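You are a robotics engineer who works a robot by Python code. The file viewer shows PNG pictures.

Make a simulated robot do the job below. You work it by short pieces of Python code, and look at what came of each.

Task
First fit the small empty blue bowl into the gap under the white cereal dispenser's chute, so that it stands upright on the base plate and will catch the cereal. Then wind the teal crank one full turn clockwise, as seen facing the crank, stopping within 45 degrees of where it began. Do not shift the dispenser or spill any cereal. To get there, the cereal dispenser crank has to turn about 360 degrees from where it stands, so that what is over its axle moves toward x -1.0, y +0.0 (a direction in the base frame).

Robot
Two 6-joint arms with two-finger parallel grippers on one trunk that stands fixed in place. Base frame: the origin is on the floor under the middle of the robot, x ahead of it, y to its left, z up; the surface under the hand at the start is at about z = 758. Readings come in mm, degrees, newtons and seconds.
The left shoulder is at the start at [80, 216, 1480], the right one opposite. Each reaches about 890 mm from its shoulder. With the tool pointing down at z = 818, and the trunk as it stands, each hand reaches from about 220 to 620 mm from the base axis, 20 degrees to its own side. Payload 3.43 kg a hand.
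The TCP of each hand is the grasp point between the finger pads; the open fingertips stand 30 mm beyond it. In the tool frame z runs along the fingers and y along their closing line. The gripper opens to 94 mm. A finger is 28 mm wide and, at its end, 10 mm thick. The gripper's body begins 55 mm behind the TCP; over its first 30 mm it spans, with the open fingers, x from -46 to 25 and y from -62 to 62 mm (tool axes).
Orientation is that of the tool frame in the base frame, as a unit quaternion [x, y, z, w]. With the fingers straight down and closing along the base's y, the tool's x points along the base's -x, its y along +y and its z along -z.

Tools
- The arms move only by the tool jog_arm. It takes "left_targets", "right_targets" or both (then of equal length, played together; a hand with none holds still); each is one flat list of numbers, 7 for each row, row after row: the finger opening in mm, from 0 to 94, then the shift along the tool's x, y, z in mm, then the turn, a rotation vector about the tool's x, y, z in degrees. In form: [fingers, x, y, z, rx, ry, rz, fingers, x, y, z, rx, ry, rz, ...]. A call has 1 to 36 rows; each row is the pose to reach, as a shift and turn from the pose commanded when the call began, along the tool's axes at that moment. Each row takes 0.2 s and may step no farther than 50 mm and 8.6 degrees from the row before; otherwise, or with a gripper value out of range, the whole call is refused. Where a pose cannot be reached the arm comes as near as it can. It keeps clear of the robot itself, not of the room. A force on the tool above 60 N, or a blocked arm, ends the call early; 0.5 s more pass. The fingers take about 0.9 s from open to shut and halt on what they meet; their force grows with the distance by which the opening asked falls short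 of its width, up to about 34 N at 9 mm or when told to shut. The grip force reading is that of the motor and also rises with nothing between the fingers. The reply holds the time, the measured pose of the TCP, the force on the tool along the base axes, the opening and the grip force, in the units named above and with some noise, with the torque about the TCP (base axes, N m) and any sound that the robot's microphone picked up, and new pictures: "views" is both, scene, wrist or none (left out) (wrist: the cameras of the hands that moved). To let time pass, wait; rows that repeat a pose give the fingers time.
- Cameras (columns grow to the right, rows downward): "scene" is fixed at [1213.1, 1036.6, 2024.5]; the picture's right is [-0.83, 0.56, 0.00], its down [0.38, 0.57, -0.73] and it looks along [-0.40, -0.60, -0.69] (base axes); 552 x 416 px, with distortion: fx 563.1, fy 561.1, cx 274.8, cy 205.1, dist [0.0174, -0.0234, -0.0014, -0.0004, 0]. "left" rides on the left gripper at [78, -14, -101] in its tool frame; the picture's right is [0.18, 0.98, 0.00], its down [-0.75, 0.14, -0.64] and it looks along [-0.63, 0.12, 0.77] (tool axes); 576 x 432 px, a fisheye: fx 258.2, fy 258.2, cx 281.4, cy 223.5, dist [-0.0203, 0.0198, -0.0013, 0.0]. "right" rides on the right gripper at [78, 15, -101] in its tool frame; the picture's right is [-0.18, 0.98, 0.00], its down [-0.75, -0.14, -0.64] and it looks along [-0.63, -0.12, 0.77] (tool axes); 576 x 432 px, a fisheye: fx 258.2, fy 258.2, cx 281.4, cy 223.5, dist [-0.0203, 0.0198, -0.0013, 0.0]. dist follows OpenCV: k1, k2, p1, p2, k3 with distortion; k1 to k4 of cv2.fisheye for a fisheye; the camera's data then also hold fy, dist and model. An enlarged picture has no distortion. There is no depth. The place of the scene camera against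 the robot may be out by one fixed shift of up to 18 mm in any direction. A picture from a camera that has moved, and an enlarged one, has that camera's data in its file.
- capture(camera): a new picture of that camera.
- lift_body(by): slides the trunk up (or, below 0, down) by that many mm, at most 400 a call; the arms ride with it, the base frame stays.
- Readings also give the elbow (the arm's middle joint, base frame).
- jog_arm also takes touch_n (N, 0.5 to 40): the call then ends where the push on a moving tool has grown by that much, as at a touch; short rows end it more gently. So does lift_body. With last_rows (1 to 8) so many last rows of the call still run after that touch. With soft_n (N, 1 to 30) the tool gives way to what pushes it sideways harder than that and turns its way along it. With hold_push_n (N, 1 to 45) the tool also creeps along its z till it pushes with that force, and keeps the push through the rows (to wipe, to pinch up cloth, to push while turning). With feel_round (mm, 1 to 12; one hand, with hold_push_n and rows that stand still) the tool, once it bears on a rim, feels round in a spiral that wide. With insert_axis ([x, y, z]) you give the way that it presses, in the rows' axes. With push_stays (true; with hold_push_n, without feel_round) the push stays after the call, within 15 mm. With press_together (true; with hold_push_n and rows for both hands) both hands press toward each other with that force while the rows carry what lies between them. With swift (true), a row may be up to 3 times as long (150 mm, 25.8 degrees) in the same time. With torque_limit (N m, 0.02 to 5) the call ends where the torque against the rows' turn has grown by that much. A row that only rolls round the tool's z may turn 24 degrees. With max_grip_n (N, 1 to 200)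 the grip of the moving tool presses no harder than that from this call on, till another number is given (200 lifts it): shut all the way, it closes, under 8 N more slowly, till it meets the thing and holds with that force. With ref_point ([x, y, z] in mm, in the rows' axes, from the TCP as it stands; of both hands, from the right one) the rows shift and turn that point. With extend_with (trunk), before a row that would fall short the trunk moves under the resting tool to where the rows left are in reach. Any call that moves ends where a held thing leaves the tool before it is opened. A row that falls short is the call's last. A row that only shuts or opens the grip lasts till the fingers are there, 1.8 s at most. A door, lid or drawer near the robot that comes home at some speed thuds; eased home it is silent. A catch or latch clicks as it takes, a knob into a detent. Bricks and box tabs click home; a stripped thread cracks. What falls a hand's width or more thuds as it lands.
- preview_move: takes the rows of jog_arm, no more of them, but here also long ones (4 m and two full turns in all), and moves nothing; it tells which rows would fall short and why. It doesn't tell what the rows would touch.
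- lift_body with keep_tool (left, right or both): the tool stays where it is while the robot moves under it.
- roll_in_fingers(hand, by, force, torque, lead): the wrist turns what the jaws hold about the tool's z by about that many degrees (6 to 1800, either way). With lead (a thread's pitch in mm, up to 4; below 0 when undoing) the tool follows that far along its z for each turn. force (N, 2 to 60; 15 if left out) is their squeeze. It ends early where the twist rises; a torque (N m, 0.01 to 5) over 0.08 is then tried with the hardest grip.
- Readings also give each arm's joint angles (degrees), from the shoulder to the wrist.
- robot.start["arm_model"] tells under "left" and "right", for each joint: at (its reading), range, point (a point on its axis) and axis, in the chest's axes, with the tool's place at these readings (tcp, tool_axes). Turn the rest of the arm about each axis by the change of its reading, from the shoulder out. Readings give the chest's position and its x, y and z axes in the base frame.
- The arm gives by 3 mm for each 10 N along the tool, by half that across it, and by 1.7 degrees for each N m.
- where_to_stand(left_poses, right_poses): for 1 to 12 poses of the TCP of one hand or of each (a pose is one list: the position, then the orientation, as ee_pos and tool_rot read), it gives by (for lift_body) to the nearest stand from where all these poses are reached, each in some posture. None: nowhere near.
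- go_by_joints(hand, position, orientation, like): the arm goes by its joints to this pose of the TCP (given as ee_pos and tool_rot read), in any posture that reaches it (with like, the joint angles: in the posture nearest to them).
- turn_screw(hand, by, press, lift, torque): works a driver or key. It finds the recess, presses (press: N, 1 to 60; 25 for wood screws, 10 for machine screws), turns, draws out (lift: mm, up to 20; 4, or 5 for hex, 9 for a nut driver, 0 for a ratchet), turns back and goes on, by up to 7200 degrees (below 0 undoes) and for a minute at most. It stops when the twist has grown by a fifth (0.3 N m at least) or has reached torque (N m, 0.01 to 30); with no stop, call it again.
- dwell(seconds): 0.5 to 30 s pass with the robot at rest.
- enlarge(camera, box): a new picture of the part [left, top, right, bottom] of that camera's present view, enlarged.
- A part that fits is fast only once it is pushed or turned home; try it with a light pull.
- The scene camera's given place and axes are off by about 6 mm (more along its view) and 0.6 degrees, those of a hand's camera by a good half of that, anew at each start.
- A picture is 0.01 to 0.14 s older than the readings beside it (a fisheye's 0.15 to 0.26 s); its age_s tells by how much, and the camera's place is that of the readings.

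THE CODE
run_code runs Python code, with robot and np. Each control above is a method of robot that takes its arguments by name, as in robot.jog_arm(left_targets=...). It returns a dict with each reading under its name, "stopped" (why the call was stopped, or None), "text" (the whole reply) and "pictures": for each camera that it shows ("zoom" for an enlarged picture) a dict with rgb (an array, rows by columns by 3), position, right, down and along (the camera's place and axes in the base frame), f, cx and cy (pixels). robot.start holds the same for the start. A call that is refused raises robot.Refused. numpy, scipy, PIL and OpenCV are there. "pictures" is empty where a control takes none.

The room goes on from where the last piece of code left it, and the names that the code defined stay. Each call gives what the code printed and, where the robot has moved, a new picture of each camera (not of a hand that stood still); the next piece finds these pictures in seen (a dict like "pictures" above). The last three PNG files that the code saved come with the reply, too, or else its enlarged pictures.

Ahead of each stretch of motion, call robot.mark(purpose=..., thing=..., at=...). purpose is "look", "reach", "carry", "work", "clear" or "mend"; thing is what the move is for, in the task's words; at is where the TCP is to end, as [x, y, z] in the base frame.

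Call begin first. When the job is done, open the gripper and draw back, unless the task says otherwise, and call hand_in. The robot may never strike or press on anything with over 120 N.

Request:
begin()

```text
The code runs in /workdir/runs/start0.
clock: 0.0
left_ee_pos: [491.5, 288.6, 1026.0]
left_tool_rot: [-0.001, 1.0, 0.0, 0.0]
left_contact_force: [-0.4, 0.2, 0.0]
left_wrist_torque: [0.0, 0.02, -0.02]
left_gripper_width: 94.4
left_grip_force: 0.1
left_joint angles: [10.0, 12.3, 0.0, 102.0, 0.0, -114.3, -10.0]
left_elbow: [192.6, 234.2, 1134.0]
right_ee_pos: [587.4, -248.9, 1071.6]
right_tool_rot: [0.0, 1.0, 0.001, 0.0]
right_contact_force: [-0.3, -0.8, -0.4]
right_wrist_torque: [0.04, 0.02, -0.03]
right_gripper_width: 94.4
right_grip_force: 0.0
right_joint angles: [3.7, 28.3, 0.0, 86.3, 0.0, -114.6, -3.7]
right_elbow: [284.2, -227.9, 1179.8]
trunk travel left (down, up): [-811.0, 29.0]
chest position: [0.7, 0.3, 1480.2]
chest axes: [[1.0, 0.0, -0.0003], [0.0, 1.0, 0.0], [0.0003, 0.0, 1.0]]
at 0 s; pictures: scene, right, left
```

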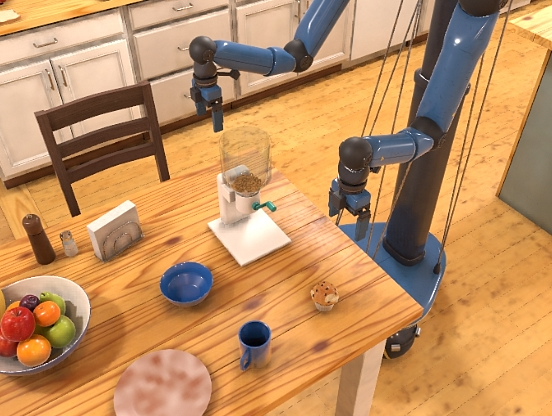

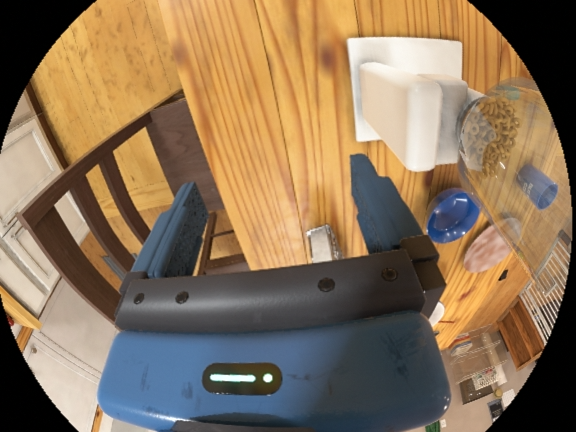

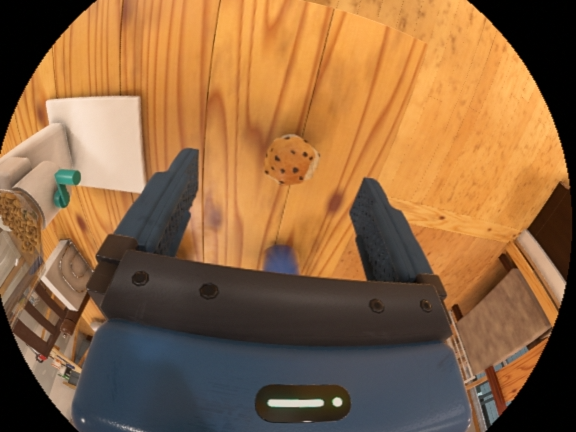

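```python
import numpy as np, cv2
from PIL import Image
S=robot.start
print(S.keys())
for k,p in S['pictures'].items():
    print(k,{a:b for a,b in p.items() if a!='rgb'})
print(S['arm_model'])
z1=robot.enlarge(camera='scene',box=[190,115,310,275])
z2=robot.enlarge(camera='scene',box=[145,245,230,320])
z3=robot.enlarge(camera='left',box=[0,80,160,260])
for z in (z1,z2,z3):
    p=z['pictures']['zoom']; print({a:b for a,b in p.items() if a!='rgb'},p['rgb'].shape)
```

```text
dict_keys(['stopped', 'text', 'clock', 'left_ee_pos', 'left_tool_rot', 'left_contact_force', 'left_wrist_torque', 'left_gripper_width', 'left_grip_force', 'left_joint angles', 'left_elbow', 'right_ee_pos', 'right_tool_rot', 'right_contact_force', 'right_wrist_torque', 'right_gripper_width', 'right_grip_force', 'right_joint angles', 'right_elbow', 'trunk travel left (down, up)', 'chest position', 'chest axes', 'pictures', 'arm_model'])
scene {'position': array([1213.1, 1036.6, 2024.5]), 'right': array([-0.8317,  0.5552,  0.    ]), 'down': array([ 0.382 ,  0.5722, -0.7258]), 'along': array([-0.4029, -0.6036, -0.688 ]), 'f': 563.1, 'cx': 274.8, 'cy': 205.1, 'fy': 561.1, 'dist': array([ 0.0174, -0.0234, -0.0014, -0.0004,  0.    ]), 'model': 'radial', 'age_s': 0.062}
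right {'position': array([ 509.4, -233.7, 1172.4]), 'right': array([1.848e-01, 9.828e-01, 7.000e-04]), 'down': array([ 0.7532, -0.1421,  0.6422]), 'along': array([ 0.6313, -0.1181, -0.7665]), 'f': 258.2, 'cx': 281.4, 'cy': 223.5, 'fy': 258.2, 'dist': array([-0.0203,  0.0198, -0.0013,  0.    ]), 'model': 'fisheye', 'age_s': 0.227}
left {'position': array([ 415.2,  274.1, 1126.9]), 'right': array([-1.832e-01,  9.831e-01, -1.000e-04]), 'down': array([0.7544, 0.1407, 0.6412]), 'along': array([ 0.6303,  0.1173, -0.7674]), 'f': 258.2, 'cx': 281.4, 'cy': 223.5, 'fy': 258.2, 'dist': array([-0.0203,  0.0198, -0.0013,  0.    ]), 'model': 'fisheye', 'age_s': 0.184}
{'left': {'at': [10.05, 12.33, 0.0, 101.98, 0.0, -114.31, -10.04], 'range': [[-107.0, 107.0], [-66.0, 124.0], [0.0, 0.0], [2.0, 147.0], [-164.0, 164.0], [-115.0, 115.0], [-172.0, 172.0]], 'point': [[79.6, 215.6, 102.1], [79.6, 215.6, 0.2], [102.5, 219.7, -106.0], [191.5, 235.4, -345.9], [297.7, 254.2, -337.8], [491.5, 288.6, -248.8], [491.5, 288.6, -318.8]], 'axis': [[-0.0003, 0.0, 1.0], [0.1744, -0.9847, 0.0], [0.0, 0.0, 0.0], [0.1744, -0.9847, 0.0], [-0.8972, -0.159, -0.4119], [0.1745, -0.9847, 0.0], [-0.0003, -0.0001, 1.0]], 'slides': [False, False, False, False, False, False, False], 'tcp': [491.5, 288.6, -453.8], 'tool_axes': [[-1.0, -0.0001, -0.0003], [-0.0001, 1.0, 0.0001], [0.0003, 0.0001, -1.0]]}, 'right': {'at': [3.69, 28.32, 0.0, 86.3, 0.0, -114.62, -3.69], 'range': [[-107.0, 107.0], [-66.0, 124.0], [0.0, 0.0], [2.0, 147.0], [-164.0, 164.0], [-115.0, 115.0], [-172.0, 172.0]], 'point': [[79.6, -215.6, 102.1], [79.6, -215.6, 0.2], [131.1, -219.0, -95.5], [283.8, -228.8, -301.2], [391.4, -235.7, -292.5], [587.3, -248.4, -202.5], [587.3, -248.4, -272.5]], 'axis': [[0.0003, 0.0, -1.0], [-0.0644, -0.9979, 0.0], [0.0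, 0.0, 0.0], [-0.0644, -0.9979, 0.0], [0.9071, -0.0585, 0.4168], [-0.0644, -0.9979, 0.0], [0.0003, -0.0001, -1.0]], 'slides': [False, False, False, False, False, False, False], 'tcp': [587.3, -248.4, -407.5], 'tool_axes': [[-1.0, 0.0001, -0.0003], [0.0001, 1.0, -0.0001], [0.0003, -0.0001, -1.0]]}}
{'position': array([1213.1, 1036.6, 2024.5]), 'right': array([-0.8317,  0.5552,  0.    ]), 'down': array([ 0.382 ,  0.5722, -0.7258]), 'along': array([-0.4029, -0.6036, -0.688 ]), 'f': 1463.6, 'cx': 340.3, 'cy': 234.7, 'age_s': 0.062} (417, 552, 3)
{'position': array([1213.1, 1036.6, 2024.5]), 'right': array([-0.8317,  0.5552,  0.    ]), 'down': array([ 0.382 ,  0.5722, -0.7258]), 'along': array([-0.4029, -0.6036, -0.688 ]), 'f': 3121.7, 'cx': 759.5, 'cy': -222.3, 'age_s': 0.062} (417, 552, 3)
{'position': array([ 415.2,  274.1, 1126.9]), 'right': array([-1.832e-01,  9.831e-01, -1.000e-04]), 'down': array([0.7544, 0.1407, 0.6412]), 'along': array([ 0.6303,  0.1173, -0.7674]), 'f': 240.4, 'cx': 515.5, 'cy': 515.5, 'age_s': 0.184} (576, 576, 3)
at 0 s; pictures: 002_zoom.png, 003_zoom.png, 004_zoom.png
```

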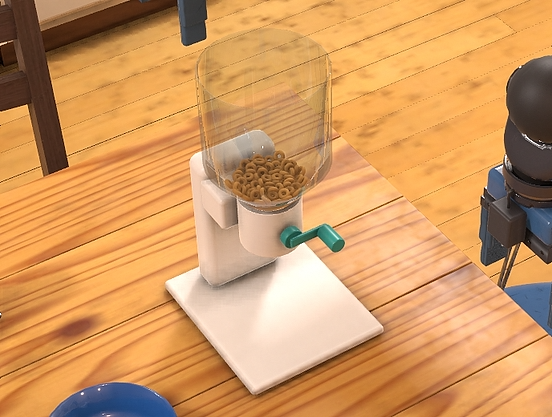

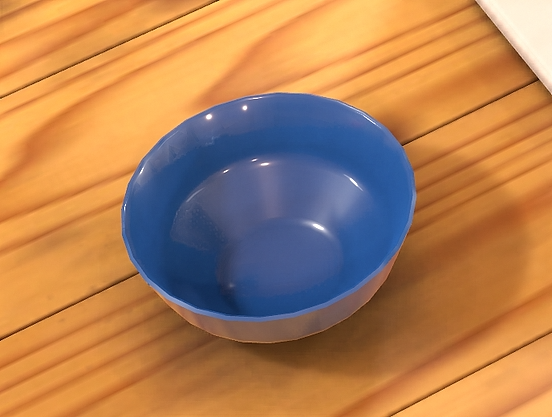

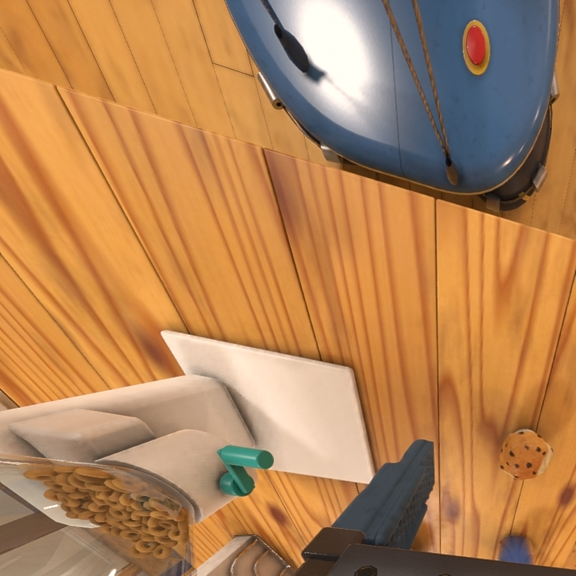

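```python
def ray(p,uv):
    uv=np.array(uv,float).reshape(-1,2)
    K=np.array([[p['f'],0,p['cx']],[0,p.get('fy',p['f']),p['cy']],[0,0,1]])
    m=p.get('model')
    if m=='fisheye':
        n=cv2.fisheye.undistortPoints(uv.reshape(-1,1,2),K,np.array(p['dist'],float)).reshape(-1,2)
    elif m=='radial':
        n=cv2.undistortPoints(uv.reshape(-1,1,2),K,np.array(p['dist'],float)).reshape(-1,2)
    else:
        n=(uv-[p['cx'],p['cy']])/p['f']
    d=n[:,:1]*np.array(p['right'])+n[:,1:]*np.array(p['down'])+np.array(p['along'])
    return d/np.linalg.norm(d,axis=1,keepdims=True)
def proj(p,X):
    X=np.array(X,float).reshape(-1,3)-np.array(p['position'])
    c=np.stack([X@np.array(p['right']),X@np.array(p['down']),X@np.array(p['along'])],1)
    K=np.array([[p['f'],0,p['cx']],[0,p.get('fy',p['f']),p['cy']],[0,0,1]])
    m=p.get('model')
    if m=='fisheye':
        r=np.hypot(c[:,0],c[:,1]); th=np.arctan2(r,c[:,2]); k=p['dist']
        td=th*(1+k[0]*th**2+k[1]*th**4+k[2]*th**6+k[3]*th**8)
        return c[:,:2]/np.maximum(r,1e-9)[:,None]*td[:,None]*[K[0,0],K[1,1]]+[p['cx'],p['cy']]
    if m=='radial':
        return cv2.projectPoints(c,np.zeros(3),np.zeros(3),K,np.array(p['dist'],float))[0].reshape(-1,2)
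    return c[:,:2]/c[:,2:]*p['f']+[p['cx'],p['cy']]
def onz(p,uv,z):
    d=ray(p,uv); o=np.array(p['position']); return o+d*((z-o[2])/d[:,2])[:,None]
def tri(*obs):
    A=np.zeros((3,3));b=np.zeros(3);L=[]
    for p,uv in obs:
        d=ray(p,uv)[0];o=np.array(p['position']);M=np.eye(3)-np.outer(d,d);A+=M;b+=M@o;L.append((M,o))
    X=np.linalg.solve(A,b)
    return X.round(1),[round(float(np.linalg.norm(M@(X-o))),1) for M,o in L]
def zoom(cam,box):
    p=robot.enlarge(camera=cam,box=box)['pictures']['zoom']; print(p['f'],p['cx'],p['cy'],p['rgb'].shape); return p
np.set_printoptions(suppress=True,precision=2)
Z1,Z2,Z3=[z['pictures']['zoom'] for z in (z1,z2,z3)]
P0=S['pictures']
Z4=zoom('scene',[222,180,292,232])
Z5=zoom('left',[40,155,100,220])
Z6=zoom('right',[335,20,500,180])
```

```text
4439.7 416.1 201.4 (417, 552, 3)
1021.9 1447.8 501.6 (576, 576, 3)
292.2 -50.6 626.3 (576, 576, 3)
at 0 s; pictures: 005_zoom.png, 006_zoom.png, 007_zoom.png
```

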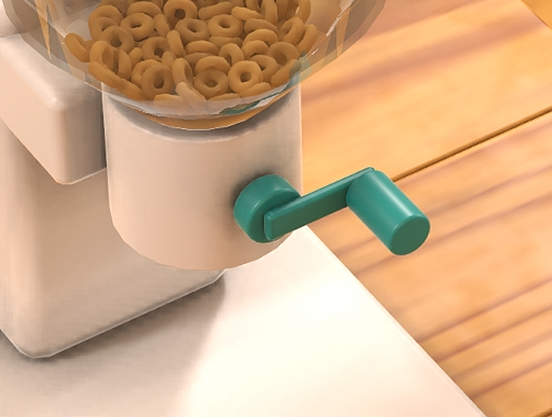

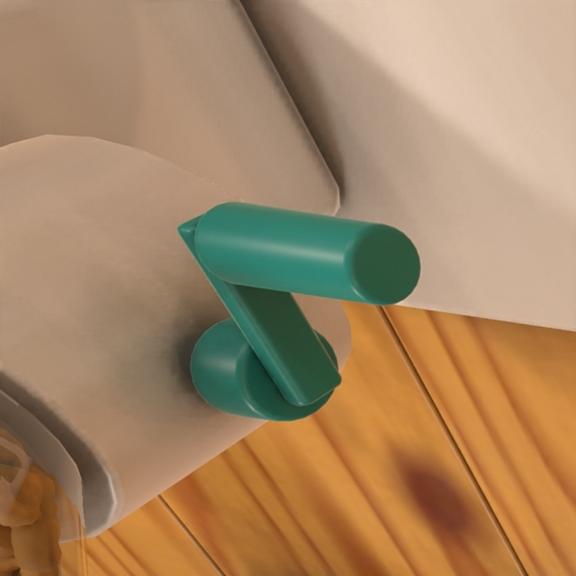

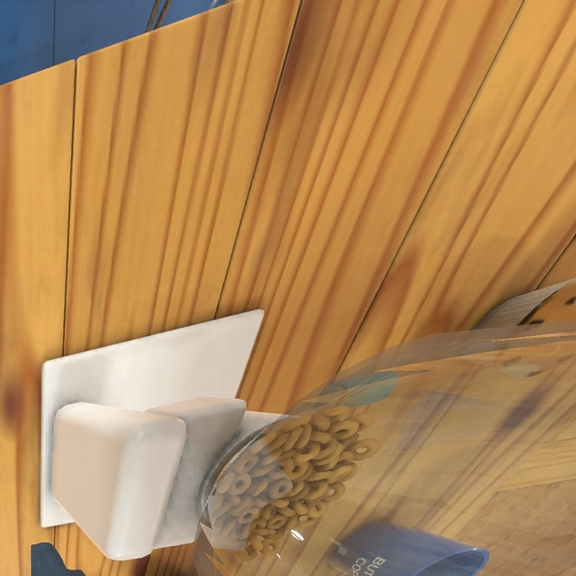

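```python
print('C',tri((Z1,(383,327)),(Z3,(352,368)),(Z6,(263,310))), tri((Z3,(352,368)),(Z6,(263,310))))
print('D',tri((Z3,(161,331)),(Z6,(43,362))))
print('A',tri((Z1,(165,283)),(Z6,(41,526))))
print('B',tri((Z1,(253,391)),(Z3,(374,483))))
for z in (764,768):
  print(onz(Z1,[(165,283),(253,391),(383,327)],z)); print(onz(Z3,[(374,483),(352,368),(161,331)],z)); print(onz(Z6,[(263,310),(43,362),(41,526)],z))
print('knob end',tri((Z4,(409,235)),(Z5,(386,264))))
print('knob base',tri((Z4,(367,190)),(Z5,(228,243))))
print('hub face',tri((Z4,(272,213)),(Z5,(291,372))))
print('arm corner',tri((Z4,(272,240)),(Z5,(340,381))))
print('arm corner up',tri((Z4,(268,215)),(Z5,(303,403))))
print('arm tip',tri((Z4,(373,167)),(Z5,(180,230))))
```

```text
C (array([511.7,  75.8, 754. ]), [5.2, 6.6, 2.9]) (array([510.5,  73. , 760.3]), [3.0, 3.0])
D (array([ 509.6, -136.5,  767.6]), [2.7, 2.7])
A (array([ 693.2, -130.7,  749.2]), [1.1, 1.1])
B (array([692.2,  69.8, 750. ]), [6.8, 6.8])
[[ 698.46 -116.37  764.  ]
 [ 698.54   88.79  764.  ]
 [ 520.68   89.53  764.  ]]
[[ 685.52   69.97  764.  ]
 [ 506.5    74.74  764.  ]
 [ 507.84 -140.97  764.  ]]
[[ 513.4    71.15  764.  ]
 [ 512.19 -135.1   764.  ]
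 [ 687.66 -134.87  764.  ]]
[[ 700.09 -112.71  768.  ]
 [ 700.17   91.8   768.  ]
 [ 522.88   92.53  768.  ]]
[[ 682.54   72.22  768.  ]
 [ 505.49   76.94  768.  ]
 [ 506.82 -136.39  768.  ]]
[[ 513.36   68.16  768.  ]
 [ 512.17 -136.06  768.  ]
 [ 685.91 -135.84  768.  ]]
knob end (array([567.1,  59.8, 907. ]), [7.4, 7.4])
knob base (array([566.5,  31.3, 908.9]), [8.7, 8.7])
hub face (array([602.9,  24.1, 908.5]), [7.1, 7.1])
arm corner (array([607.5,  30.3, 903.4]), [8.0, 8.0])
arm corner up (array([607.6,  28.9, 913.9]), [7.2, 7.2])
arm tip (array([561.4,  28.3, 914.5]), [8.0, 8.0])
at 0 s; pictures: none, as the robot has not moved
```

```python
Z7=zoom('scene',[315,180,395,245])
Z8=zoom('scene',[175,80,245,138])
Z9=zoom('right',[420,180,490,250])
```

```text
3600.1 -236.7 160.8 (417, 552, 3)
4041.9 740.4 899.6 (417, 552, 3)
1224.3 -733.2 341.8 (576, 576, 3)
at 0 s; pictures: 008_zoom.png, 009_zoom.png, 010_zoom.png
```

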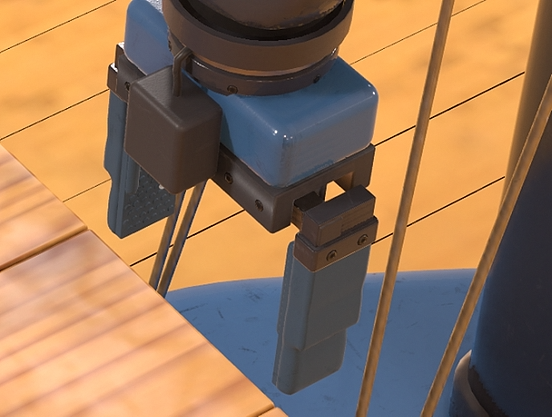

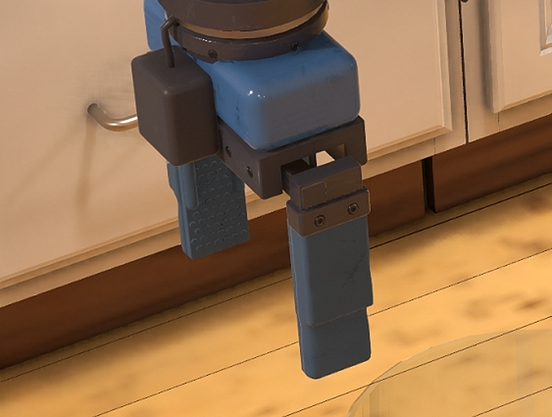

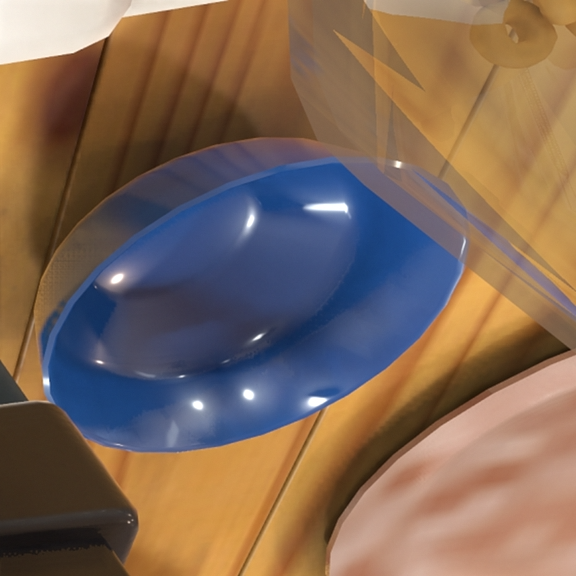

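```python
from scipy.optimize import least_squares
from scipy.spatial.transform import Rotation as Rot
def adj(p,c):
    q=dict(p);R=Rot.from_rotvec(np.radians(c[3:6]))
    q['position']=np.array(p['position'])+c[:3]
    for k in('right','down','along'): q[k]=R.apply(np.array(p[k]))
    return q
def res(p,uv,X):
    d=ray(p,uv)[0];v=np.array(X)-p['position'];return v-d*(v@d)
rimS=[(122,222),(129,183),(148,152),(176,125),(211,106),(249,95),(290,93),(329,99),(364,112),(392,134),(410,162),(416,195),(410,229),(392,261),(363,288),(326,308),(284,319),(241,321),(199,314),(164,298),(138,274),(125,248)]
rimR=[(44,385),(47,335),(78,284),(131,235),(196,193),(263,167),(330,156),(400,162),(444,185),(467,230),(462,270),(430,325),(385,368),(320,409),(250,436),(180,451),(120,450)]
def f(x):
    cs,cl,cr=x[:6],x[6:12],x[12:18]
    px,py,w,l,yaw,pz=x[18:24]
    K,Kb,H=x[24:27],x[27:30],x[30:33]
    bx,by,bz,br=x[33:37]
    R=Rot.from_euler('z',yaw,degrees=True)
    c=lambda a,b:np.array([px,py,pz])+R.apply([a*w/2,b*l/2,0])
    A,B,C,D=c(1,-1),c(1,1),c(-1,1),c(-1,-1)
    r=[]
    for p,cc,uv,X in [(Z1,cs,(165,283),A),(Z1,cs,(253,391),B),(Z1,cs,(383,327),C),(Z3,cl,(374,483),B),(Z3,cl,(353,367),C),(Z3,cl,(161,331),D),(Z6,cr,(264,310),C),(Z6,cr,(43,362),D),(Z6,cr,(41,527),A),
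      (Z4,cs,(409,235),K),(Z5,cl,(386,264),K),(Z4,cs,(367,190),Kb),(Z5,cl,(228,243),Kb),(Z4,cs,(272,213),H),(Z5,cl,(291,372),H),
      (Z7,cs,(316,381),(491.5,288.6+57,996)),(Z7,cs,(122,238),(503.5,288.6-47,996)),(Z8,cs,(341,370),(587.4,-248.9+57,1041.6)),(Z8,cs,(220,250),(587.4,-248.9-47,1041.6))]:
        r+=list(res(adj(p,cc),uv,X)/1.2)
    for p,cc,pts in((Z2,cs,rimS),(Z9,cr,rimR)):
        Q=onz(adj(p,cc),pts,bz); r+=list((np.hypot(Q[:,0]-bx,Q[:,1]-by)-br)/1.5)
    r+=list(cs[:3]/11)+list(cs[3:]/.5)+list(cl[:3]/3)+list(cl[3:]/.3)+list(cr[:3]/3)+list(cr[3:]/.3)+[(pz-766)/2]
    return np.array(r)
x0=np.r_[np.zeros(18),598,-32,178,208,0,766,567,60,907,567,30,907,600,24,908,830,60,810,70]
o=least_squares(f,x0);x=o.x;sd=np.sqrt(np.diag(np.linalg.inv(o.jac.T@o.jac)))
for n,s in(('cs',slice(0,6)),('cl',slice(6,12)),('cr',slice(12,18)),('plate',slice(18,24)),('K',slice(24,27)),('Kb',slice(27,30)),('H',slice(30,33)),('bowl',slice(33,37))): print(n,x[s],sd[s])
print(o.cost,o.fun.round(1))
cs,cl,cr=x[:6],x[6:12],x[12:18]
```

```text
cs [-7.58 -8.29 -7.   -0.23  0.22  0.02] [6.88 3.79 6.59 0.19 0.28 0.16]
cl [ 3.43  0.76 -2.47  0.26 -0.02  0.17] [2.15 2.1  2.07 0.22 0.25 0.24]
cr [-2.21  1.98  2.26  0.18  0.08  0.01] [1.94 2.13 2.16 0.22 0.21 0.2 ]
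plate [598.31 -26.79 176.88 208.4   -0.05 764.68] [1.46 1.6  1.1  1.24 0.25 1.57]
K [564.92  65.06 916.66] [1.47 2.08 2.16]
Kb [564.58  36.54 917.76] [1.48 2.18 2.16]
H [600.22  29.09 916.88] [1.47 2.1  2.09]
bowl [862.64  81.17 812.74  72.19] [1.53 1.81 1.87 0.31]
15.937555473915026 [ 0.2 -0.9  0.8 -0.3  0.5 -0.2  0.4  0.3 -0.5  0.4  1.3 -0.4  1.1 -2.3
  1.5 -1.1  0.5 -0.8 -0.7  0.1  0.1  0.3  0.4  0.1 -0.3  0.1 -0.1 -0.
 -0.1  0.1  0.   0.1 -0.1 -0.1 -0.7  0.7  0.1  0.7 -0.7  0.   0.3 -0.3
 -0.  -0.3  0.3  0.7 -0.5 -0.2 -0.7  0.5  0.1  0.   0.1 -0.2  0.   0.2
 -0.3 -0.3 -0.1  0.   0.5  0.5  0.4 -0.2 -0.5 -0.1 -0.1 -0.  -0.1  0.1
  0.4  0.3  0.2 -0.2 -0.4 -0.1  0.2  0.4  0.2 -0.7  0.1  0.1 -0.1  0.5
  0.3 -0.3 -0.5 -0.5 -0.2  0.1  0.5  0.5  0.1 -0.7 -0.4 -0.1 -0.7 -0.8
 -0.6 -0.5  0.4  0.   1.1  0.3 -0.8  0.9 -0.1  0.6 -0.7  0.7  0.8  0.6
  0.3  0.  -0.7]
at 0 s; pictures: none, as the robot has not moved
```

```python
aZ1,aZ2,aZ4=[adj(p,cs) for p in (Z1,Z2,Z4)];aZ3,aZ5=[adj(p,cl) for p in (Z3,Z5)];aZ6,aZ9=[adj(p,cr) for p in (Z6,Z9)];aS=adj(P0['scene'],cs);aL=adj(P0['left'],cl);aR=adj(P0['right'],cr)
def circfit(obs,x0,fix=None):
    def g(x):
        r=[]
        for p,pts in obs:
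            Q=onz(p,pts,x[2]); r+=list(np.hypot(Q[:,0]-x[0],Q[:,1]-x[1])-x[3])
        if fix:
            for i,v in fix.items(): r.append((x[i]-v)*3)
        return r
    o=least_squares(g,x0);return o.x,np.abs(o.fun).max().round(2)
print('chute bottom',circfit([(aZ4,[(110,215),(120,238),(146,258),(180,268),(215,269),(250,261),(278,247)]),(aZ5,[(349,315),(351,345),(344,368)])],[599,-18,890,33],{0:599}))
print('chute top',circfit([(aZ4,[(108,100),(130,124),(165,138),(200,141),(240,135),(275,118),(295,98)]),(aZ5,[(0,372),(50,405),(95,450),(118,490),(117,520)])],[599,-18,940,33],{0:599}))
print('column foot',onz(aZ4,[(30,358),(224,275)],765),onz(aZ1,[(202,274),(214,286)],765),onz(aZ5,[(338,205)],765),onz(aZ3,[(218,378)],765))
print('ring1',circfit([(aZ2,[(170,228),(180,205),(205,180),(255,158),(305,158),(350,180),(366,205)])],[862,81,790,55],{0:862.6,1:81.2}))
print('ring0',circfit([(aZ2,[(228,262),(240,237),(275,219),(315,225),(338,245),(340,265)])],[862,81,765,30],{0:862.6,1:81.2}))
print('muffin',tri((aS,(324,290)),(aL,(291,158))))
print('mug',onz(aS,[(255,360)],758),tri((aS,(254,333)),(aR,(548,195))))
Z10=zoom('scene',[205,120,290,230])
Z11=zoom('left',[0,150,70,290])
Z12=zoom('scene',[225,270,350,380])
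```

```text
chute bottom (array([599.01, -20.66, 883.53,  36.45]), np.float64(0.43))
chute top (array([599.18, -18.84, 950.59,  37.63]), np.float64(1.09))
column foot [[641.47 -91.75 765.  ]
 [552.23 -89.29 765.  ]] [[ 642.02 -117.49  765.  ]
 [ 640.21  -91.57  765.  ]] [[648.94 -94.81 765.  ]] [[554.14 -95.3  765.  ]]
ring1 (array([863.27,  80.96, 791.1 ,  49.51]), np.float64(2.01))
ring0 (array([862.13,  81.37, 763.88,  29.23]), np.float64(2.43))
muffin (array([564.6, 314. , 810.4]), [3.2, 3.2])
mug [[819.26 361.34 758.  ]] (array([807.4, 347.2, 850.5]), [2.8, 2.8])
2129.1 379.1 322.6 (417, 552, 3)
220.2 472.1 472.1 (576, 576, 3)
2129.1 227.8 -246.5 (417, 552, 3)
at 0 s; pictures: 011_zoom.png, 012_zoom.png, 013_zoom.png
```

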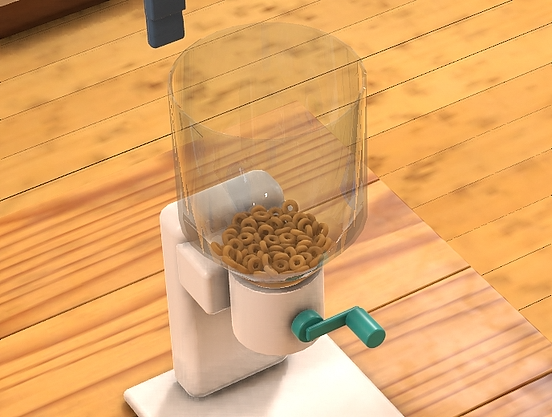

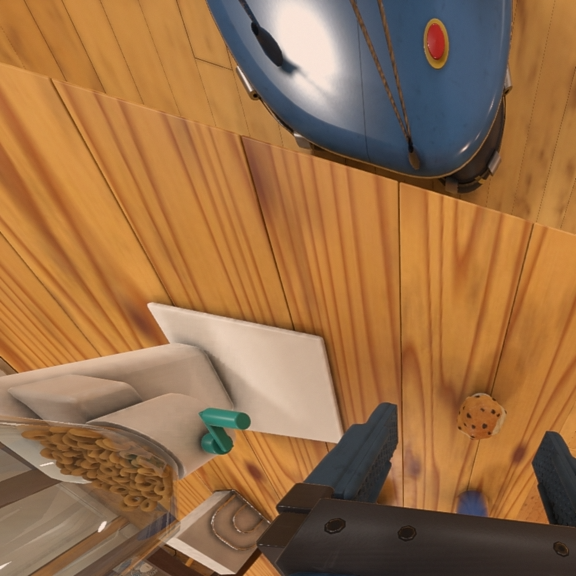

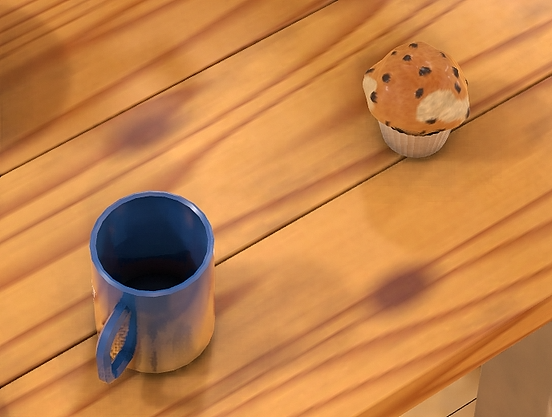

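```python
print('outer ring',circfit([(aZ2,[(190,324),(225,338),(265,343),(300,339),(340,323),(372,298)]),(aZ9,[(36,315),(48,258),(90,207),(150,166),(210,145),(265,137),(310,140)])],[862,81,790,60],{0:862.6,1:81.2}))
print('ring1',circfit([(aZ2,[(170,228),(180,205),(205,180),(255,158),(305,158),(350,180),(366,205)]),(aZ9,[(100,364),(150,378),(190,374),(260,338),(320,290),(350,240)])],[862,81,790,55],{0:862.6,1:81.2}))
aZ10=adj(Z10,cs);aZ12=adj(Z12,cs)
print('hopper top',circfit([(aZ10,[(168,80),(185,50),(225,28),(275,22),(325,30),(360,58),(366,80),(345,115),(290,138),(235,138),(190,118)])],[599,-20,1130,66],{0:599}))
print('hopper low',circfit([(aZ10,[(180,222),(190,248),(366,222),(356,245),(367,205)])],[599,-20,990,66],{0:599,1:-20}))
print('mug',circfit([(aZ12,[(91,243),(110,205),(150,191),(195,205),(214,240),(195,280),(150,296),(105,277)])],[807,347,855,40],{2:855}))
AM=S['arm_model']['left']
def fk(q,cz=1480.2,full=False):
    pts=[np.array(p,float) for p in AM['point']];ax=[np.array(a,float) for a in AM['axis']]
    R=np.eye(3);t=np.zeros(3);J=[]
    for i in range(7):
        J.append(R@pts[i]+t+[0.7,0.3,cz])
        if i==2: continue
        Ri=Rot.from_rotvec(ax[i]/np.linalg.norm(ax[i])*np.radians(q[i]-AM['at'][i])).as_matrix()
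        t=t+R@(pts[i]-Ri@pts[i]);R=R@Ri
    p=R@np.array(AM['tcp'])+t+[0,0,cz];T=R@np.array(AM['tool_axes']).T
    return (p,T,J) if full else (p,T)
def ik(p,T,q0,cz):
    idx=[0,1,3,4,5,6]
    def g(v):
        q=np.zeros(7);q[idx]=v;a,b=fk(q,cz);return np.r_[a-p,Rot.from_matrix(b@T.T).as_rotvec()*300]
    o=least_squares(g,np.array(q0,float)[idx]);q=np.zeros(7);q[idx]=o.x;return q,np.abs(o.fun).max()
def rimT(az,tilt,sgn):
    # az: direction from bowl centre to the grasp point; tool leans outward by tilt
    u=np.array([np.cos(np.radians(az)),np.sin(np.radians(az)),0]);up=np.array([0,0,1.])
    t=np.radians(tilt);z=-u*np.sin(t)-up*np.cos(t);y=sgn*(u*np.cos(t)-up*np.sin(t));return np.stack([np.cross(y,z),y,z],1),u
q0=S['left_joint angles'];BC=np.array([862.6,81.2,0])
for cz in (1280,1250):
 for sgn in (1,-1):
  for az,c in ((165,BC),(140,BC),(165,[599,-12,7]),(140,[599,-12,7])):
    T,u=rimT(az,35,sgn);p=np.array(c)+u*64+[0,0,803]
    q,e=ik(p,T,np.array(q0)+[0,0,0,0,0,0,sgn*60],cz);print(cz,sgn,az,p,q.round(0),round(e,1),T[:,0])
```

```text
outer ring (array([862.57,  81.2 , 777.87,  58.91]), np.float64(1.01))
ring1 (array([863.13,  80.5 , 788.16,  50.46]), np.float64(2.59))
hopper top (array([ 599.  ,  -20.72, 1118.84,   69.39]), np.float64(1.15))
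hopper low (array([599.08, -20.04, 993.25,  69.74]), np.float64(0.87))
mug (array([811.06, 351.66, 855.  ,  39.47]), np.float64(0.54))
1280 1 165 [800.78  97.76 803.  ] [ -8.  57.   0.  12.   7. -35.  79.] 2.6 [-0.26 -0.97  0.  ]
1280 1 140 [813.57 122.34 803.  ] [ -2.  58.   0.  12.  29. -44.  36.] 23.2 [-0.64 -0.77  0.  ]
1280 1 165 [537.18   4.56 810.  ] [-28.   6.   0. 101.  -8. -72. 103.] 0.0 [-0.26 -0.97  0.  ]
1280 1 140 [549.97  29.14 810.  ] [-16.   7.   0.  99.  14. -74.  66.] 0.0 [-0.64 -0.77  0.  ]
1280 -1 165 [800.78  97.76 803.  ] [  -8.   57.    0.   12.    7.  -35. -101.] 2.7 [ 0.26  0.97 -0.  ]
1280 -1 140 [813.57 122.34 803.  ] [  -2.   58.    0.   12.   29.  -44. -144.] 23.2 [0.64 0.77 0.  ]
1280 -1 165 [537.18   4.56 810.  ] [-28.   6.   0. 101.  -8. -72. -77.] 0.0 [ 0.26  0.97 -0.  ]
1280 -1 140 [549.97  29.14 810.  ] [ -16.    7.    0.   99.   14.  -74. -114.] 0.0 [0.64 0.77 0.  ]
1250 1 165 [800.78  97.76 803.  ] [ -8.  51.   0.  32.   5. -48.  81.] 0.0 [-0.26 -0.97  0.  ]
1250 1 140 [813.57 122.34 803.  ] [ -2.  60.   0.  12.  28. -47.  37.] 13.7 [-0.64 -0.77  0.  ]
1250 1 165 [537.18   4.56 810.  ] [-28.   7.   0. 105.  -7. -77. 102.] 0.0 [-0.26 -0.97  0.  ]
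1250 1 140 [549.97  29.14 810.  ] [-16.   8.   0. 103.  14. -79.  68.] 0.0 [-0.64 -0.77  0.  ]
1250 -1 165 [800.78  97.76 803.  ] [ -8.  51.   0.  32.   5. -48. -99.] 0.0 [ 0.26  0.97 -0.  ]
1250 -1 140 [813.57 122.34 803.  ] [  -2.   60.    0.   12.   28.  -47. -143.] 13.7 [0.64 0.77 0.  ]
1250 -1 165 [537.18   4.56 810.  ] [-28.   7.   0. 105.  -7. -77. -78.] 0.0 [ 0.26  0.97 -0.  ]
1250 -1 140 [549.97  29.14 810.  ] [ -16.    8.    0.  103.   14.  -79. -112.] 0.0 [0.64 0.77 0.  ]
at 0 s; pictures: none, as the robot has not moved
```

```python
Z13=zoom('scene',[175,30,275,135]);Z14=zoom('scene',[320,115,450,240])
aZ7,aZ8=adj(Z7,cs),adj(Z8,cs)
def ony(p,uv,y,ax=1):
    d=ray(p,uv); o=np.array(p['position']); return o+d*((y-o[ax])/d[:,ax])[:,None]
print('rail corners',onz(aZ8,[(264,198),(367,161)],1071.6+55)-[587.4,-248.9,1071.6])
print('rail corners',onz(aZ7,[(272,232),(369,186)],1026+55)-[491.5,288.6,1026])
print('muffin base',circfit([(aZ12,[(387,147),(398,155),(415,158),(432,155),(444,146)])],[565,314,758,25],{2:758}))
print('table edge',onz(aS,[(275,168),(422,312),(150,200)],758))
```

```text
2237.0 473.4 696.2 (417, 552, 3)
1873.0 -90.3 300.4 (417, 552, 3)
rail corners [[ 21.84  45.31  55.  ]
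 [-25.32  44.76  55.  ]]
rail corners [[ 22.75  46.46  55.  ]
 [-23.68  47.49  55.  ]]
muffin base (array([568.35, 318.8 , 758.  ,  25.9 ]), np.float64(0.36))
table edge [[ 352.23 -247.54  758.  ]
 [ 362.77  487.71  758.  ]
 [ 788.05 -337.01  758.  ]]
at 0 s; pictures: 014_zoom.png, 015_zoom.png
```

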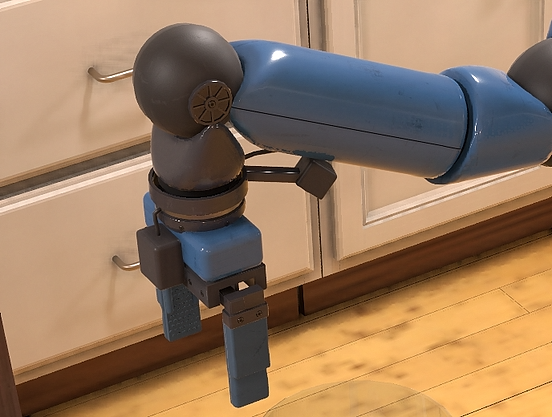

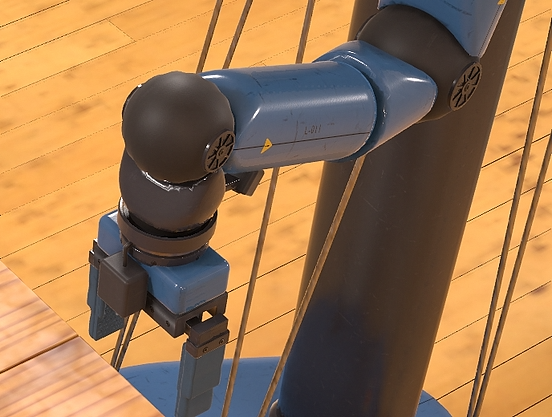

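```python
from scipy.interpolate import CubicSpline,PchipInterpolator
from scipy.spatial.transform import Slerp
cmd={h:(np.array(S[h+'_ee_pos'],float),Rot.from_quat(S[h+'_tool_rot'])) for h in('left','right')}
def rows_of(h,poses):
    p0,R0=cmd[h];out=[]
    for w,p,R in poses: out+=[float(w)]+list(map(float,R0.inv().apply(p-p0)))+list(map(float,np.degrees((R0.inv()*R).as_rotvec())))
    return out
def ease(n,a=0.25):
    t=np.linspace(0,1,401);v=np.minimum(1,np.minimum(t,1-t)/a)*0.85+0.15;s=np.r_[0,np.cumsum((v[1:]+v[:-1])/2)];return np.interp(np.arange(1,n+1)/n,t,s/s[-1])
def line(h,p,R,w0,w1,n):
    p0,R0=cmd[h];sl=Slerp([0,1],Rot.concatenate([R0,R]))
    return [(w0+(w1-w0)*s,p0+(np.array(p)-p0)*s,sl(min(s,1))) for s in ease(n)]
def show(r,h='left'):
    print('stopped',r['stopped'],'t',r['clock'],{k:r[h+'_'+k] for k in('ee_pos','tool_rot','contact_force','wrist_torque','gripper_width','grip_force','joint angles')},r['chest position'])
def run(L=None,Rr=None,**kw):
    a={}
    if L: a['left_targets']=rows_of('left',L)
    if Rr: a['right_targets']=rows_of('right',Rr)
    r=robot.jog_arm(**a,**kw)
    for h,P in(('left',L),('right',Rr)):
        if P:
            cmd[h]=(P[-1][1],P[-1][2]) if not r['stopped'] else (np.array(r[h+'_ee_pos'],float),Rot.from_quat(r[h+'_tool_rot']))
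            show(r,h)
    return r
Tg,ug=rimT(158,21,1);Rg=Rot.from_matrix(Tg)
rimP=BC+ug*70.7+[0,0,812.7];G=rimP-Tg[:,2]*6
mid=np.array([720,150,950.])
for cz in(1480,1330,1180): print(ik(mid,Tg,np.array(q0)+[0,0,0,0,0,0,60],cz))
print(G,ik(G,Tg,np.array(q0)+[0,0,0,0,0,0,60],1180))
L=line('left',mid,Rg,94,44,13)
Rr=line('right',cmd['right'][0]+[18,-1,99],Rot.from_euler('y',-18,degrees=True)*cmd['right'][1],94,94,13)
print(robot.preview_move(left_targets=rows_of('left',L),right_targets=rows_of('right',Rr))['text'])
print(robot.where_to_stand(left_poses=[list(G)+list(Rg.as_quat())])['text'])
```

```text
(array([ -3.8 ,  41.29,   0.  ,  38.8 ,   7.41, -60.29,  69.26]), np.float64(6.821210263296962e-13))
(array([ -3.8 ,  39.83,   0.  ,  68.66,   6.43, -88.48,  72.77]), np.float64(5.6843418860808015e-12))
(array([  -3.8 ,   49.79,    0.  ,   78.27,    6.76, -107.93,   75.03]), np.float64(3.920362759173322e-10))
[795.05 108.49 818.3 ] (array([ -7.01,  60.36,   0.  ,  32.05,   5.6 , -72.16,  74.25]), np.float64(4.547473508864641e-13))
every row is in reach
by: None
at 0 s; pictures: scene
```

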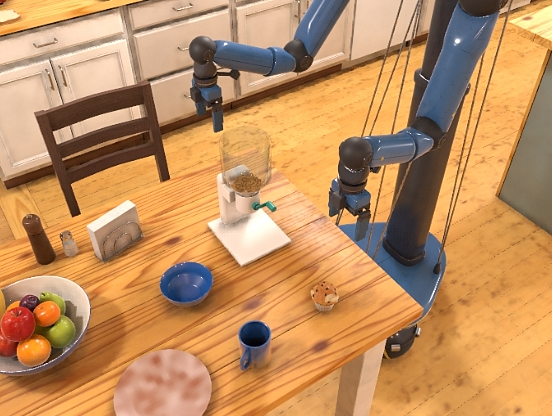

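```python
print(robot.preview_move(left_targets=rows_of('left',[(44,mid,Rg),(44,G,Rg)]))['text'])
for az,tilt,back in((158,21,0),(158,21,10),(158,21,20),(158,21,40),(158,21,80),(170,21,0),(170,25,0),(165,28,0),(165,35,0),(165,45,0)):
    T,u=rimT(az,tilt,1);p=BC+u*70.7+[-back,0,812.7]-T[:,2]*6
    print(az,tilt,back,robot.where_to_stand(left_poses=[list(map(float,p))+list(map(float,Rot.from_matrix(T).as_quat()))])['text'])
```

```text
left hand would fall short: row 2 (row 2: the arm is stretched; short by 136.0 mm and 0.0 degrees; the last pose is in reach with the trunk moved by -300.0 mm; with extend_with the robot looks for a place from which the rows are in reach)
158 21 0 by: None
158 21 10 by: -400.0
158 21 20 by: -400.0
158 21 40 by: -400.0
158 21 80 by: -400.0
170 21 0 by: -500.0
170 25 0 by: -400.0
165 28 0 by: -400.0
165 35 0 by: -500.0
165 45 0 by: -500.0
at 0 s; pictures: scene
```

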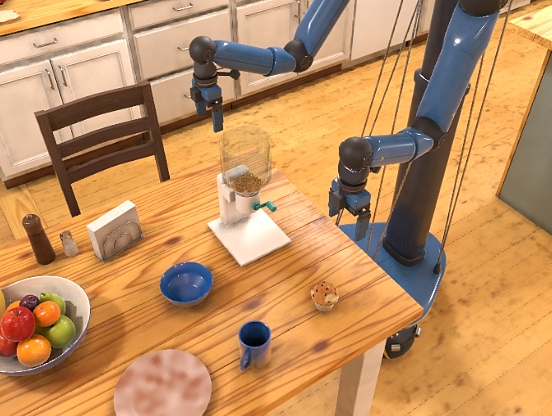

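```python
robot.mark(purpose='reach',thing='small empty blue bowl',at=[float(v) for v in G])
r=run(L,Rr)
if not r['stopped']:
    r=robot.lift_body(by=-300,keep_tool='left');print(r['text'])
```

```text
stopped None t 3.1 {'ee_pos': [720.3, 149.8, 949.8], 'tool_rot': [-0.548, 0.816, -0.151, 0.103], 'contact_force': [-0.1, 0.3, -0.2], 'wrist_torque': [0.04, -0.03, -0.03], 'gripper_width': 45.0, 'grip_force': 0.1, 'joint angles': [-3.8, 41.2, 0.0, 38.9, 7.3, -60.3, 69.1]} [0.7, 0.2, 1480.2]
stopped None t 3.1 {'ee_pos': [605.4, -249.3, 1170.2], 'tool_rot': [0.001, 0.988, 0.002, 0.157], 'contact_force': [0.0, 0.8, -0.2], 'wrist_torque': [0.01, -0.01, 0.01], 'gripper_width': 94.4, 'grip_force': 0.0, 'joint angles': [4.3, 28.4, 0.0, 104.1, 1.7, -114.6, -3.2]} [0.7, 0.2, 1480.2]
clock: 8.1
left_ee_pos: [720.3, 150.1, 949.7]
left_tool_rot: [-0.547, 0.817, -0.151, 0.102]
left_contact_force: [0.0, -0.4, 0.5]
left_wrist_torque: [-0.01, -0.02, 0.01]
left_gripper_width: 45.0
left_grip_force: 0.0
left_joint angles: [-3.8, 49.8, 0.0, 78.3, 6.7, -107.9, 74.7]
left_elbow: [379.7, 196.5, 974.9]
right_ee_pos: [606.7, -248.3, 870.0]
right_tool_rot: [0.0, 0.988, 0.002, 0.156]
right_contact_force: [0.4, 0.1, -0.3]
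right_wrist_torque: [0.0, 0.02, -0.04]
right_gripper_width: 94.4
right_grip_force: 0.1
right_joint angles: [4.3, 28.4, 0.0, 104.1, 1.7, -114.6, -3.3]
right_elbow: [282.5, -231.0, 880.0]
trunk travel left (down, up): [-511.0, 329.0]
chest position: [0.9, -0.0, 1179.4]
chest axes: [[1.0, 0.0, -0.0003], [0.0, 1.0, 0.0], [0.0003, 0.0, 1.0]]
at 8 s; pictures: scene, right, left
```

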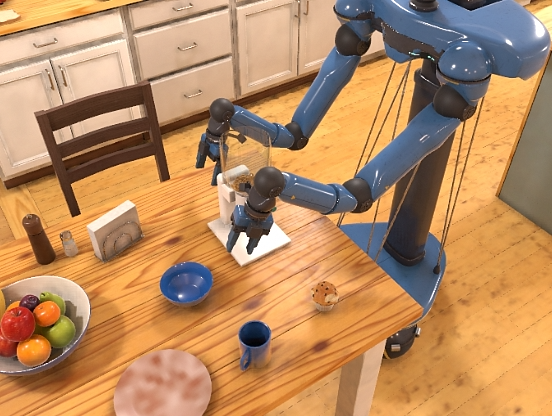

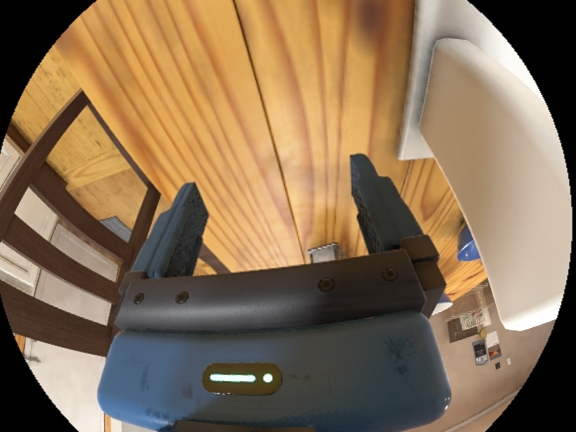

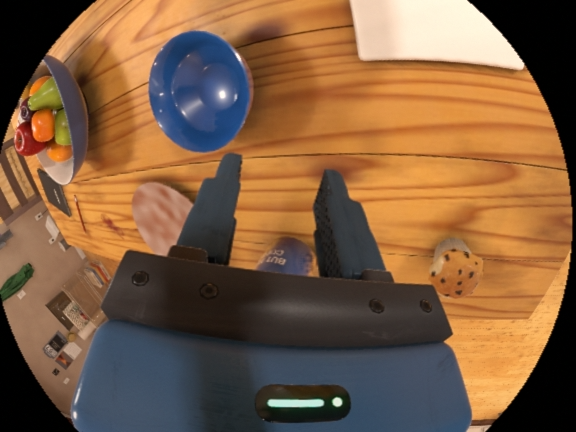

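```python
P1=dict(seen);st1=r
cmd['right']=(np.array(r['right_ee_pos'],float),cmd['right'][1])
Y1=zoom('left',[140,22,265,160]);Y2=zoom('left',[345,0,535,85]);Y3=zoom('left',[415,225,500,305])
```

```text
634.1 566.6 735.3 (576, 576, 3)
309.1 -87.0 662.7 (576, 576, 3)
919.6 -526.4 79.3 (576, 576, 3)
at 8 s; pictures: 034_zoom.png, 035_zoom.png, 036_zoom.png
```

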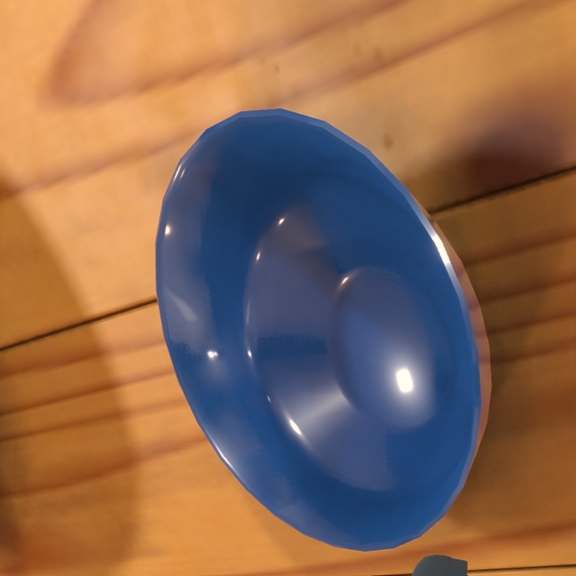

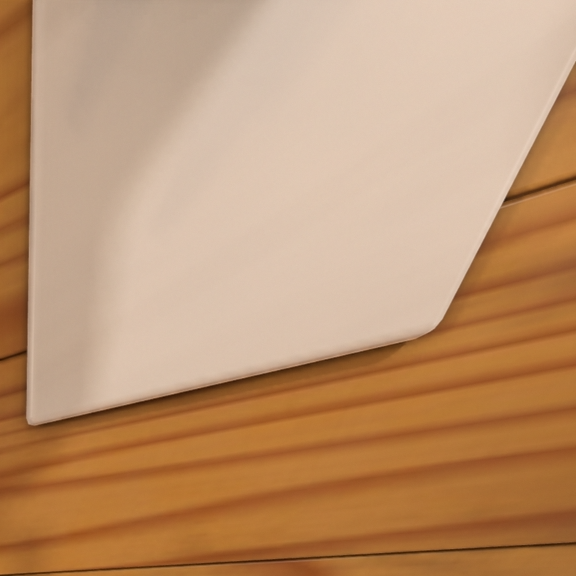

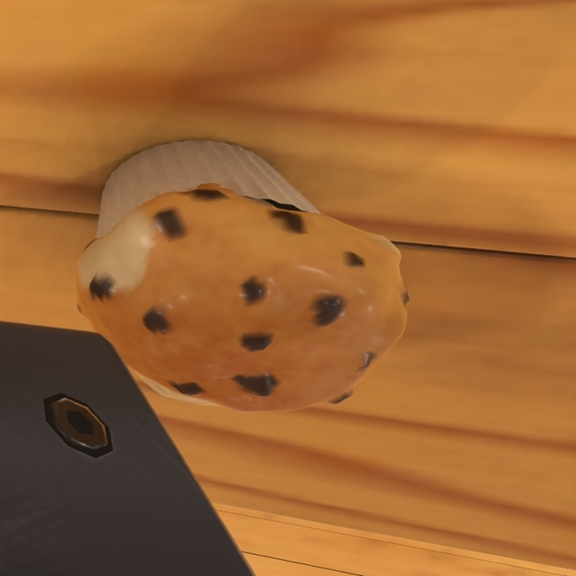

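```python
def adjc(p,c):
    M=np.stack([p['right'],p['down'],p['along']],1);return adj(p,np.r_[M@c[:3],M@c[3:]])
rimL=[(156,252),(163,203),(179,162),(206,129),(240,112),(280,109),(323,121),(367,149),(406,190),(440,238),(466,297),(478,350),(482,410),(473,460),(454,502),(427,531),(394,548),(360,550),(323,542),(284,520),(248,491),(216,452),(189,407),(169,358),(158,305)]
PT=[(Z1,'s',(165,283),'A'),(Z1,'s',(253,391),'B'),(Z1,'s',(383,327),'C'),(Z3,'l',(374,483),'B'),(Z3,'l',(353,367),'C'),(Z3,'l',(161,331),'D'),(Z6,'r',(264,310),'C'),(Z6,'r',(43,362),'D'),(Z6,'r',(41,527),'A'),
 (Z4,'s',(409,235),'K'),(Z5,'l',(386,264),'K'),(Z4,'s',(367,190),'Kb'),(Z5,'l',(228,243),'Kb'),(Z4,'s',(272,213),'H'),(Z5,'l',(291,372),'H'),
 (Z7,'s',(316,381),(491.5,288.6+57,996)),(Z7,'s',(122,238),(503.5,288.6-47,996)),(Z8,'s',(341,370),(587.4,-248.9+57,1041.6)),(Z8,'s',(220,250),(587.4,-248.9-47,1041.6)),
 (Y2,'l',(27,426),'B'),(Y2,'l',(433,333),'C'),(P1['right'],'r',(401,159),'A')]
RIM=[(Z2,'s',rimS),(Z9,'r',rimR),(Y1,'l',rimL)]
def f(x):
    C_={'s':x[:6],'l':x[6:12],'r':x[12:18]}
    px,py,w,l,yaw,pz=x[18:24];bx,by,bz,br=x[33:37]
    R=Rot.from_euler('z',yaw,degrees=True)
    c=lambda a,b:np.array([px,py,pz])+R.apply([a*w/2,b*l/2,0])
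    N=dict(A=c(1,-1),B=c(1,1),C=c(-1,1),D=c(-1,-1),K=x[24:27],Kb=x[27:30],H=x[30:33])
    r=[]
    for p,k,uv,X in PT: r+=list(res(adjc(p,C_[k]),uv,N[X] if isinstance(X,str) else X)/1.2)
    for p,k,pts in RIM:
        Q=onz(adjc(p,C_[k]),pts,bz); r+=list((np.hypot(Q[:,0]-bx,Q[:,1]-by)-br)/1.2)
    for k,a,b in(('s',11,.5),('l',2.5,.3),('r',2.5,.3)): r+=list(C_[k][:3]/a)+list(C_[k][3:]/b)
    return np.array(r+[(pz-766)/2])
o=least_squares(f,x0);x=o.x;sd=np.sqrt(np.diag(np.linalg.inv(o.jac.T@o.jac)))
for n,s in(('cs',slice(0,6)),('cl',slice(6,12)),('cr',slice(12,18)),('plate',slice(18,24)),('K',slice(24,27)),('Kb',slice(27,30)),('H',slice(30,33)),('bowl',slice(33,37))): print(n,x[s],sd[s])
print(o.cost)
cs,cl,cr=x[:6],x[6:12],x[12:18];bx,by,bz,br=x[33:37]
aY1=adjc(Y1,cl);aZ2=adjc(Z2,cs);aZ9=adjc(Z9,cr)
print('bottom ring',circfit([(aY1,[(345,278),(333,320),(340,370),(365,410),(400,428),(435,415),(375,268)])],[862,81,765,30],{0:bx,1:by}))
print('ring1',circfit([(aY1,[(282,220),(259,257),(247,310),(250,355),(268,400),(297,432),(340,478),(385,490)])],[862,81,785,55],{0:bx,1:by}))
print('outer ring',circfit([(aZ2,[(190,324),(225,338),(265,343),(300,339),(340,323),(372,298)]),(aZ9,[(48,258),(90,207),(150,166),(210,145),(265,137),(310,140)]),(aY1,[(467,272),(484,320),(491,370),(489,415)])],[862,81,790,60],{0:bx,1:by}))
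aY3=adjc(Y3,cl)
mb=circfit([(adjc(Z12,cs),[(387,147),(398,155),(415,158),(432,155),(444,146)]),(aY3,[(105,185),(135,153),(190,140),(245,150)])],[565,314,758,25]);print('muffin base',mb)
for uv in[(270,410),(350,392),(200,404)]:
    d=ray(aY3,uv)[0];o_=aY3['position'];t=((mb[0][:2]-o_[:2])@d[:2])/(d[:2]@d[:2]);print(o_+t*d,d)
```

```text
cs [-0.76 -4.73  9.81  0.23  0.11 -0.05] [5.98 4.86 3.9  0.18 0.22 0.11]
cl [ 1.55  0.6   3.71 -0.3   0.34 -0.03] [1.27 1.37 1.05 0.21 0.15 0.17]
cr [ 1.53  0.68 -3.01  0.15  0.32  0.23] [1.77 1.63 1.56 0.17 0.16 0.17]
plate [599.23 -24.78 177.23 208.06  -0.04 765.72] [0.91 1.05 0.93 1.04 0.21 1.28]
K [565.38  65.97 916.84] [1.14 1.83 1.96]
Kb [565.04  37.43 917.95] [1.16 1.94 1.97]
H [600.77  30.01 917.18] [1.15 1.86 1.88]
bowl [863.92  82.79 814.36  72.3 ] [0.88 0.94 1.23 0.25]
22.797726299397134
bottom ring (array([863.91,  82.62, 759.59,  31.37]), np.float64(1.67))
ring1 (array([863.91,  82.9 , 789.75,  51.02]), np.float64(3.55))
outer ring (array([863.84,  82.63, 780.63,  59.99]), np.float64(0.85))
muffin base (array([569.51, 321.77, 757.64,  24.  ]), np.float64(0.94))
[568.31 321.24 842.  ] [-0.31  0.71 -0.63]
[553.47 313.39 839.23] [-0.36  0.69 -0.63]
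[581.5  326.28 839.17] [-0.27  0.73 -0.63]
at 8 s; pictures: none, as the robot has not moved
```

```python
BC=np.array([bx,by,0]);rimP=BC+ug*71+[0,0,bz];G=rimP-Tg[:,2]*5
def bez(P,n,a=0.25):
    P=np.array(P,float);t=np.linspace(0,1,300)[:,None]
    from math import comb
    m=len(P)-1;C=sum(comb(m,i)*(1-t)**(m-i)*t**i*P[i] for i in range(m+1))
    s=np.r_[0,np.cumsum(np.linalg.norm(np.diff(C,axis=0),axis=1))];s/=s[-1]
    return np.stack([np.interp(ease(n,a),s,C[:,k]) for k in range(3)],1)
robot.mark(purpose='reach',thing='small empty blue bowl',at=[float(v) for v in G])
r=run([(44,p,Rg) for p in bez([mid,G-Tg[:,2]*80,G],10,0.35)])
```

```text
stopped None t 10.6 {'ee_pos': [796.9, 110.0, 818.7], 'tool_rot': [-0.548, 0.817, -0.151, 0.102], 'contact_force': [0.9, 0.3, 0.5], 'wrist_torque': [-0.01, 0.01, -0.01], 'gripper_width': 45.0, 'grip_force': 0.0, 'joint angles': [-6.9, 60.6, 0.0, 31.7, 5.6, -72.1, 73.7]} [1.0, -0.1, 1179.4]
at 11 s; pictures: scene, left
```

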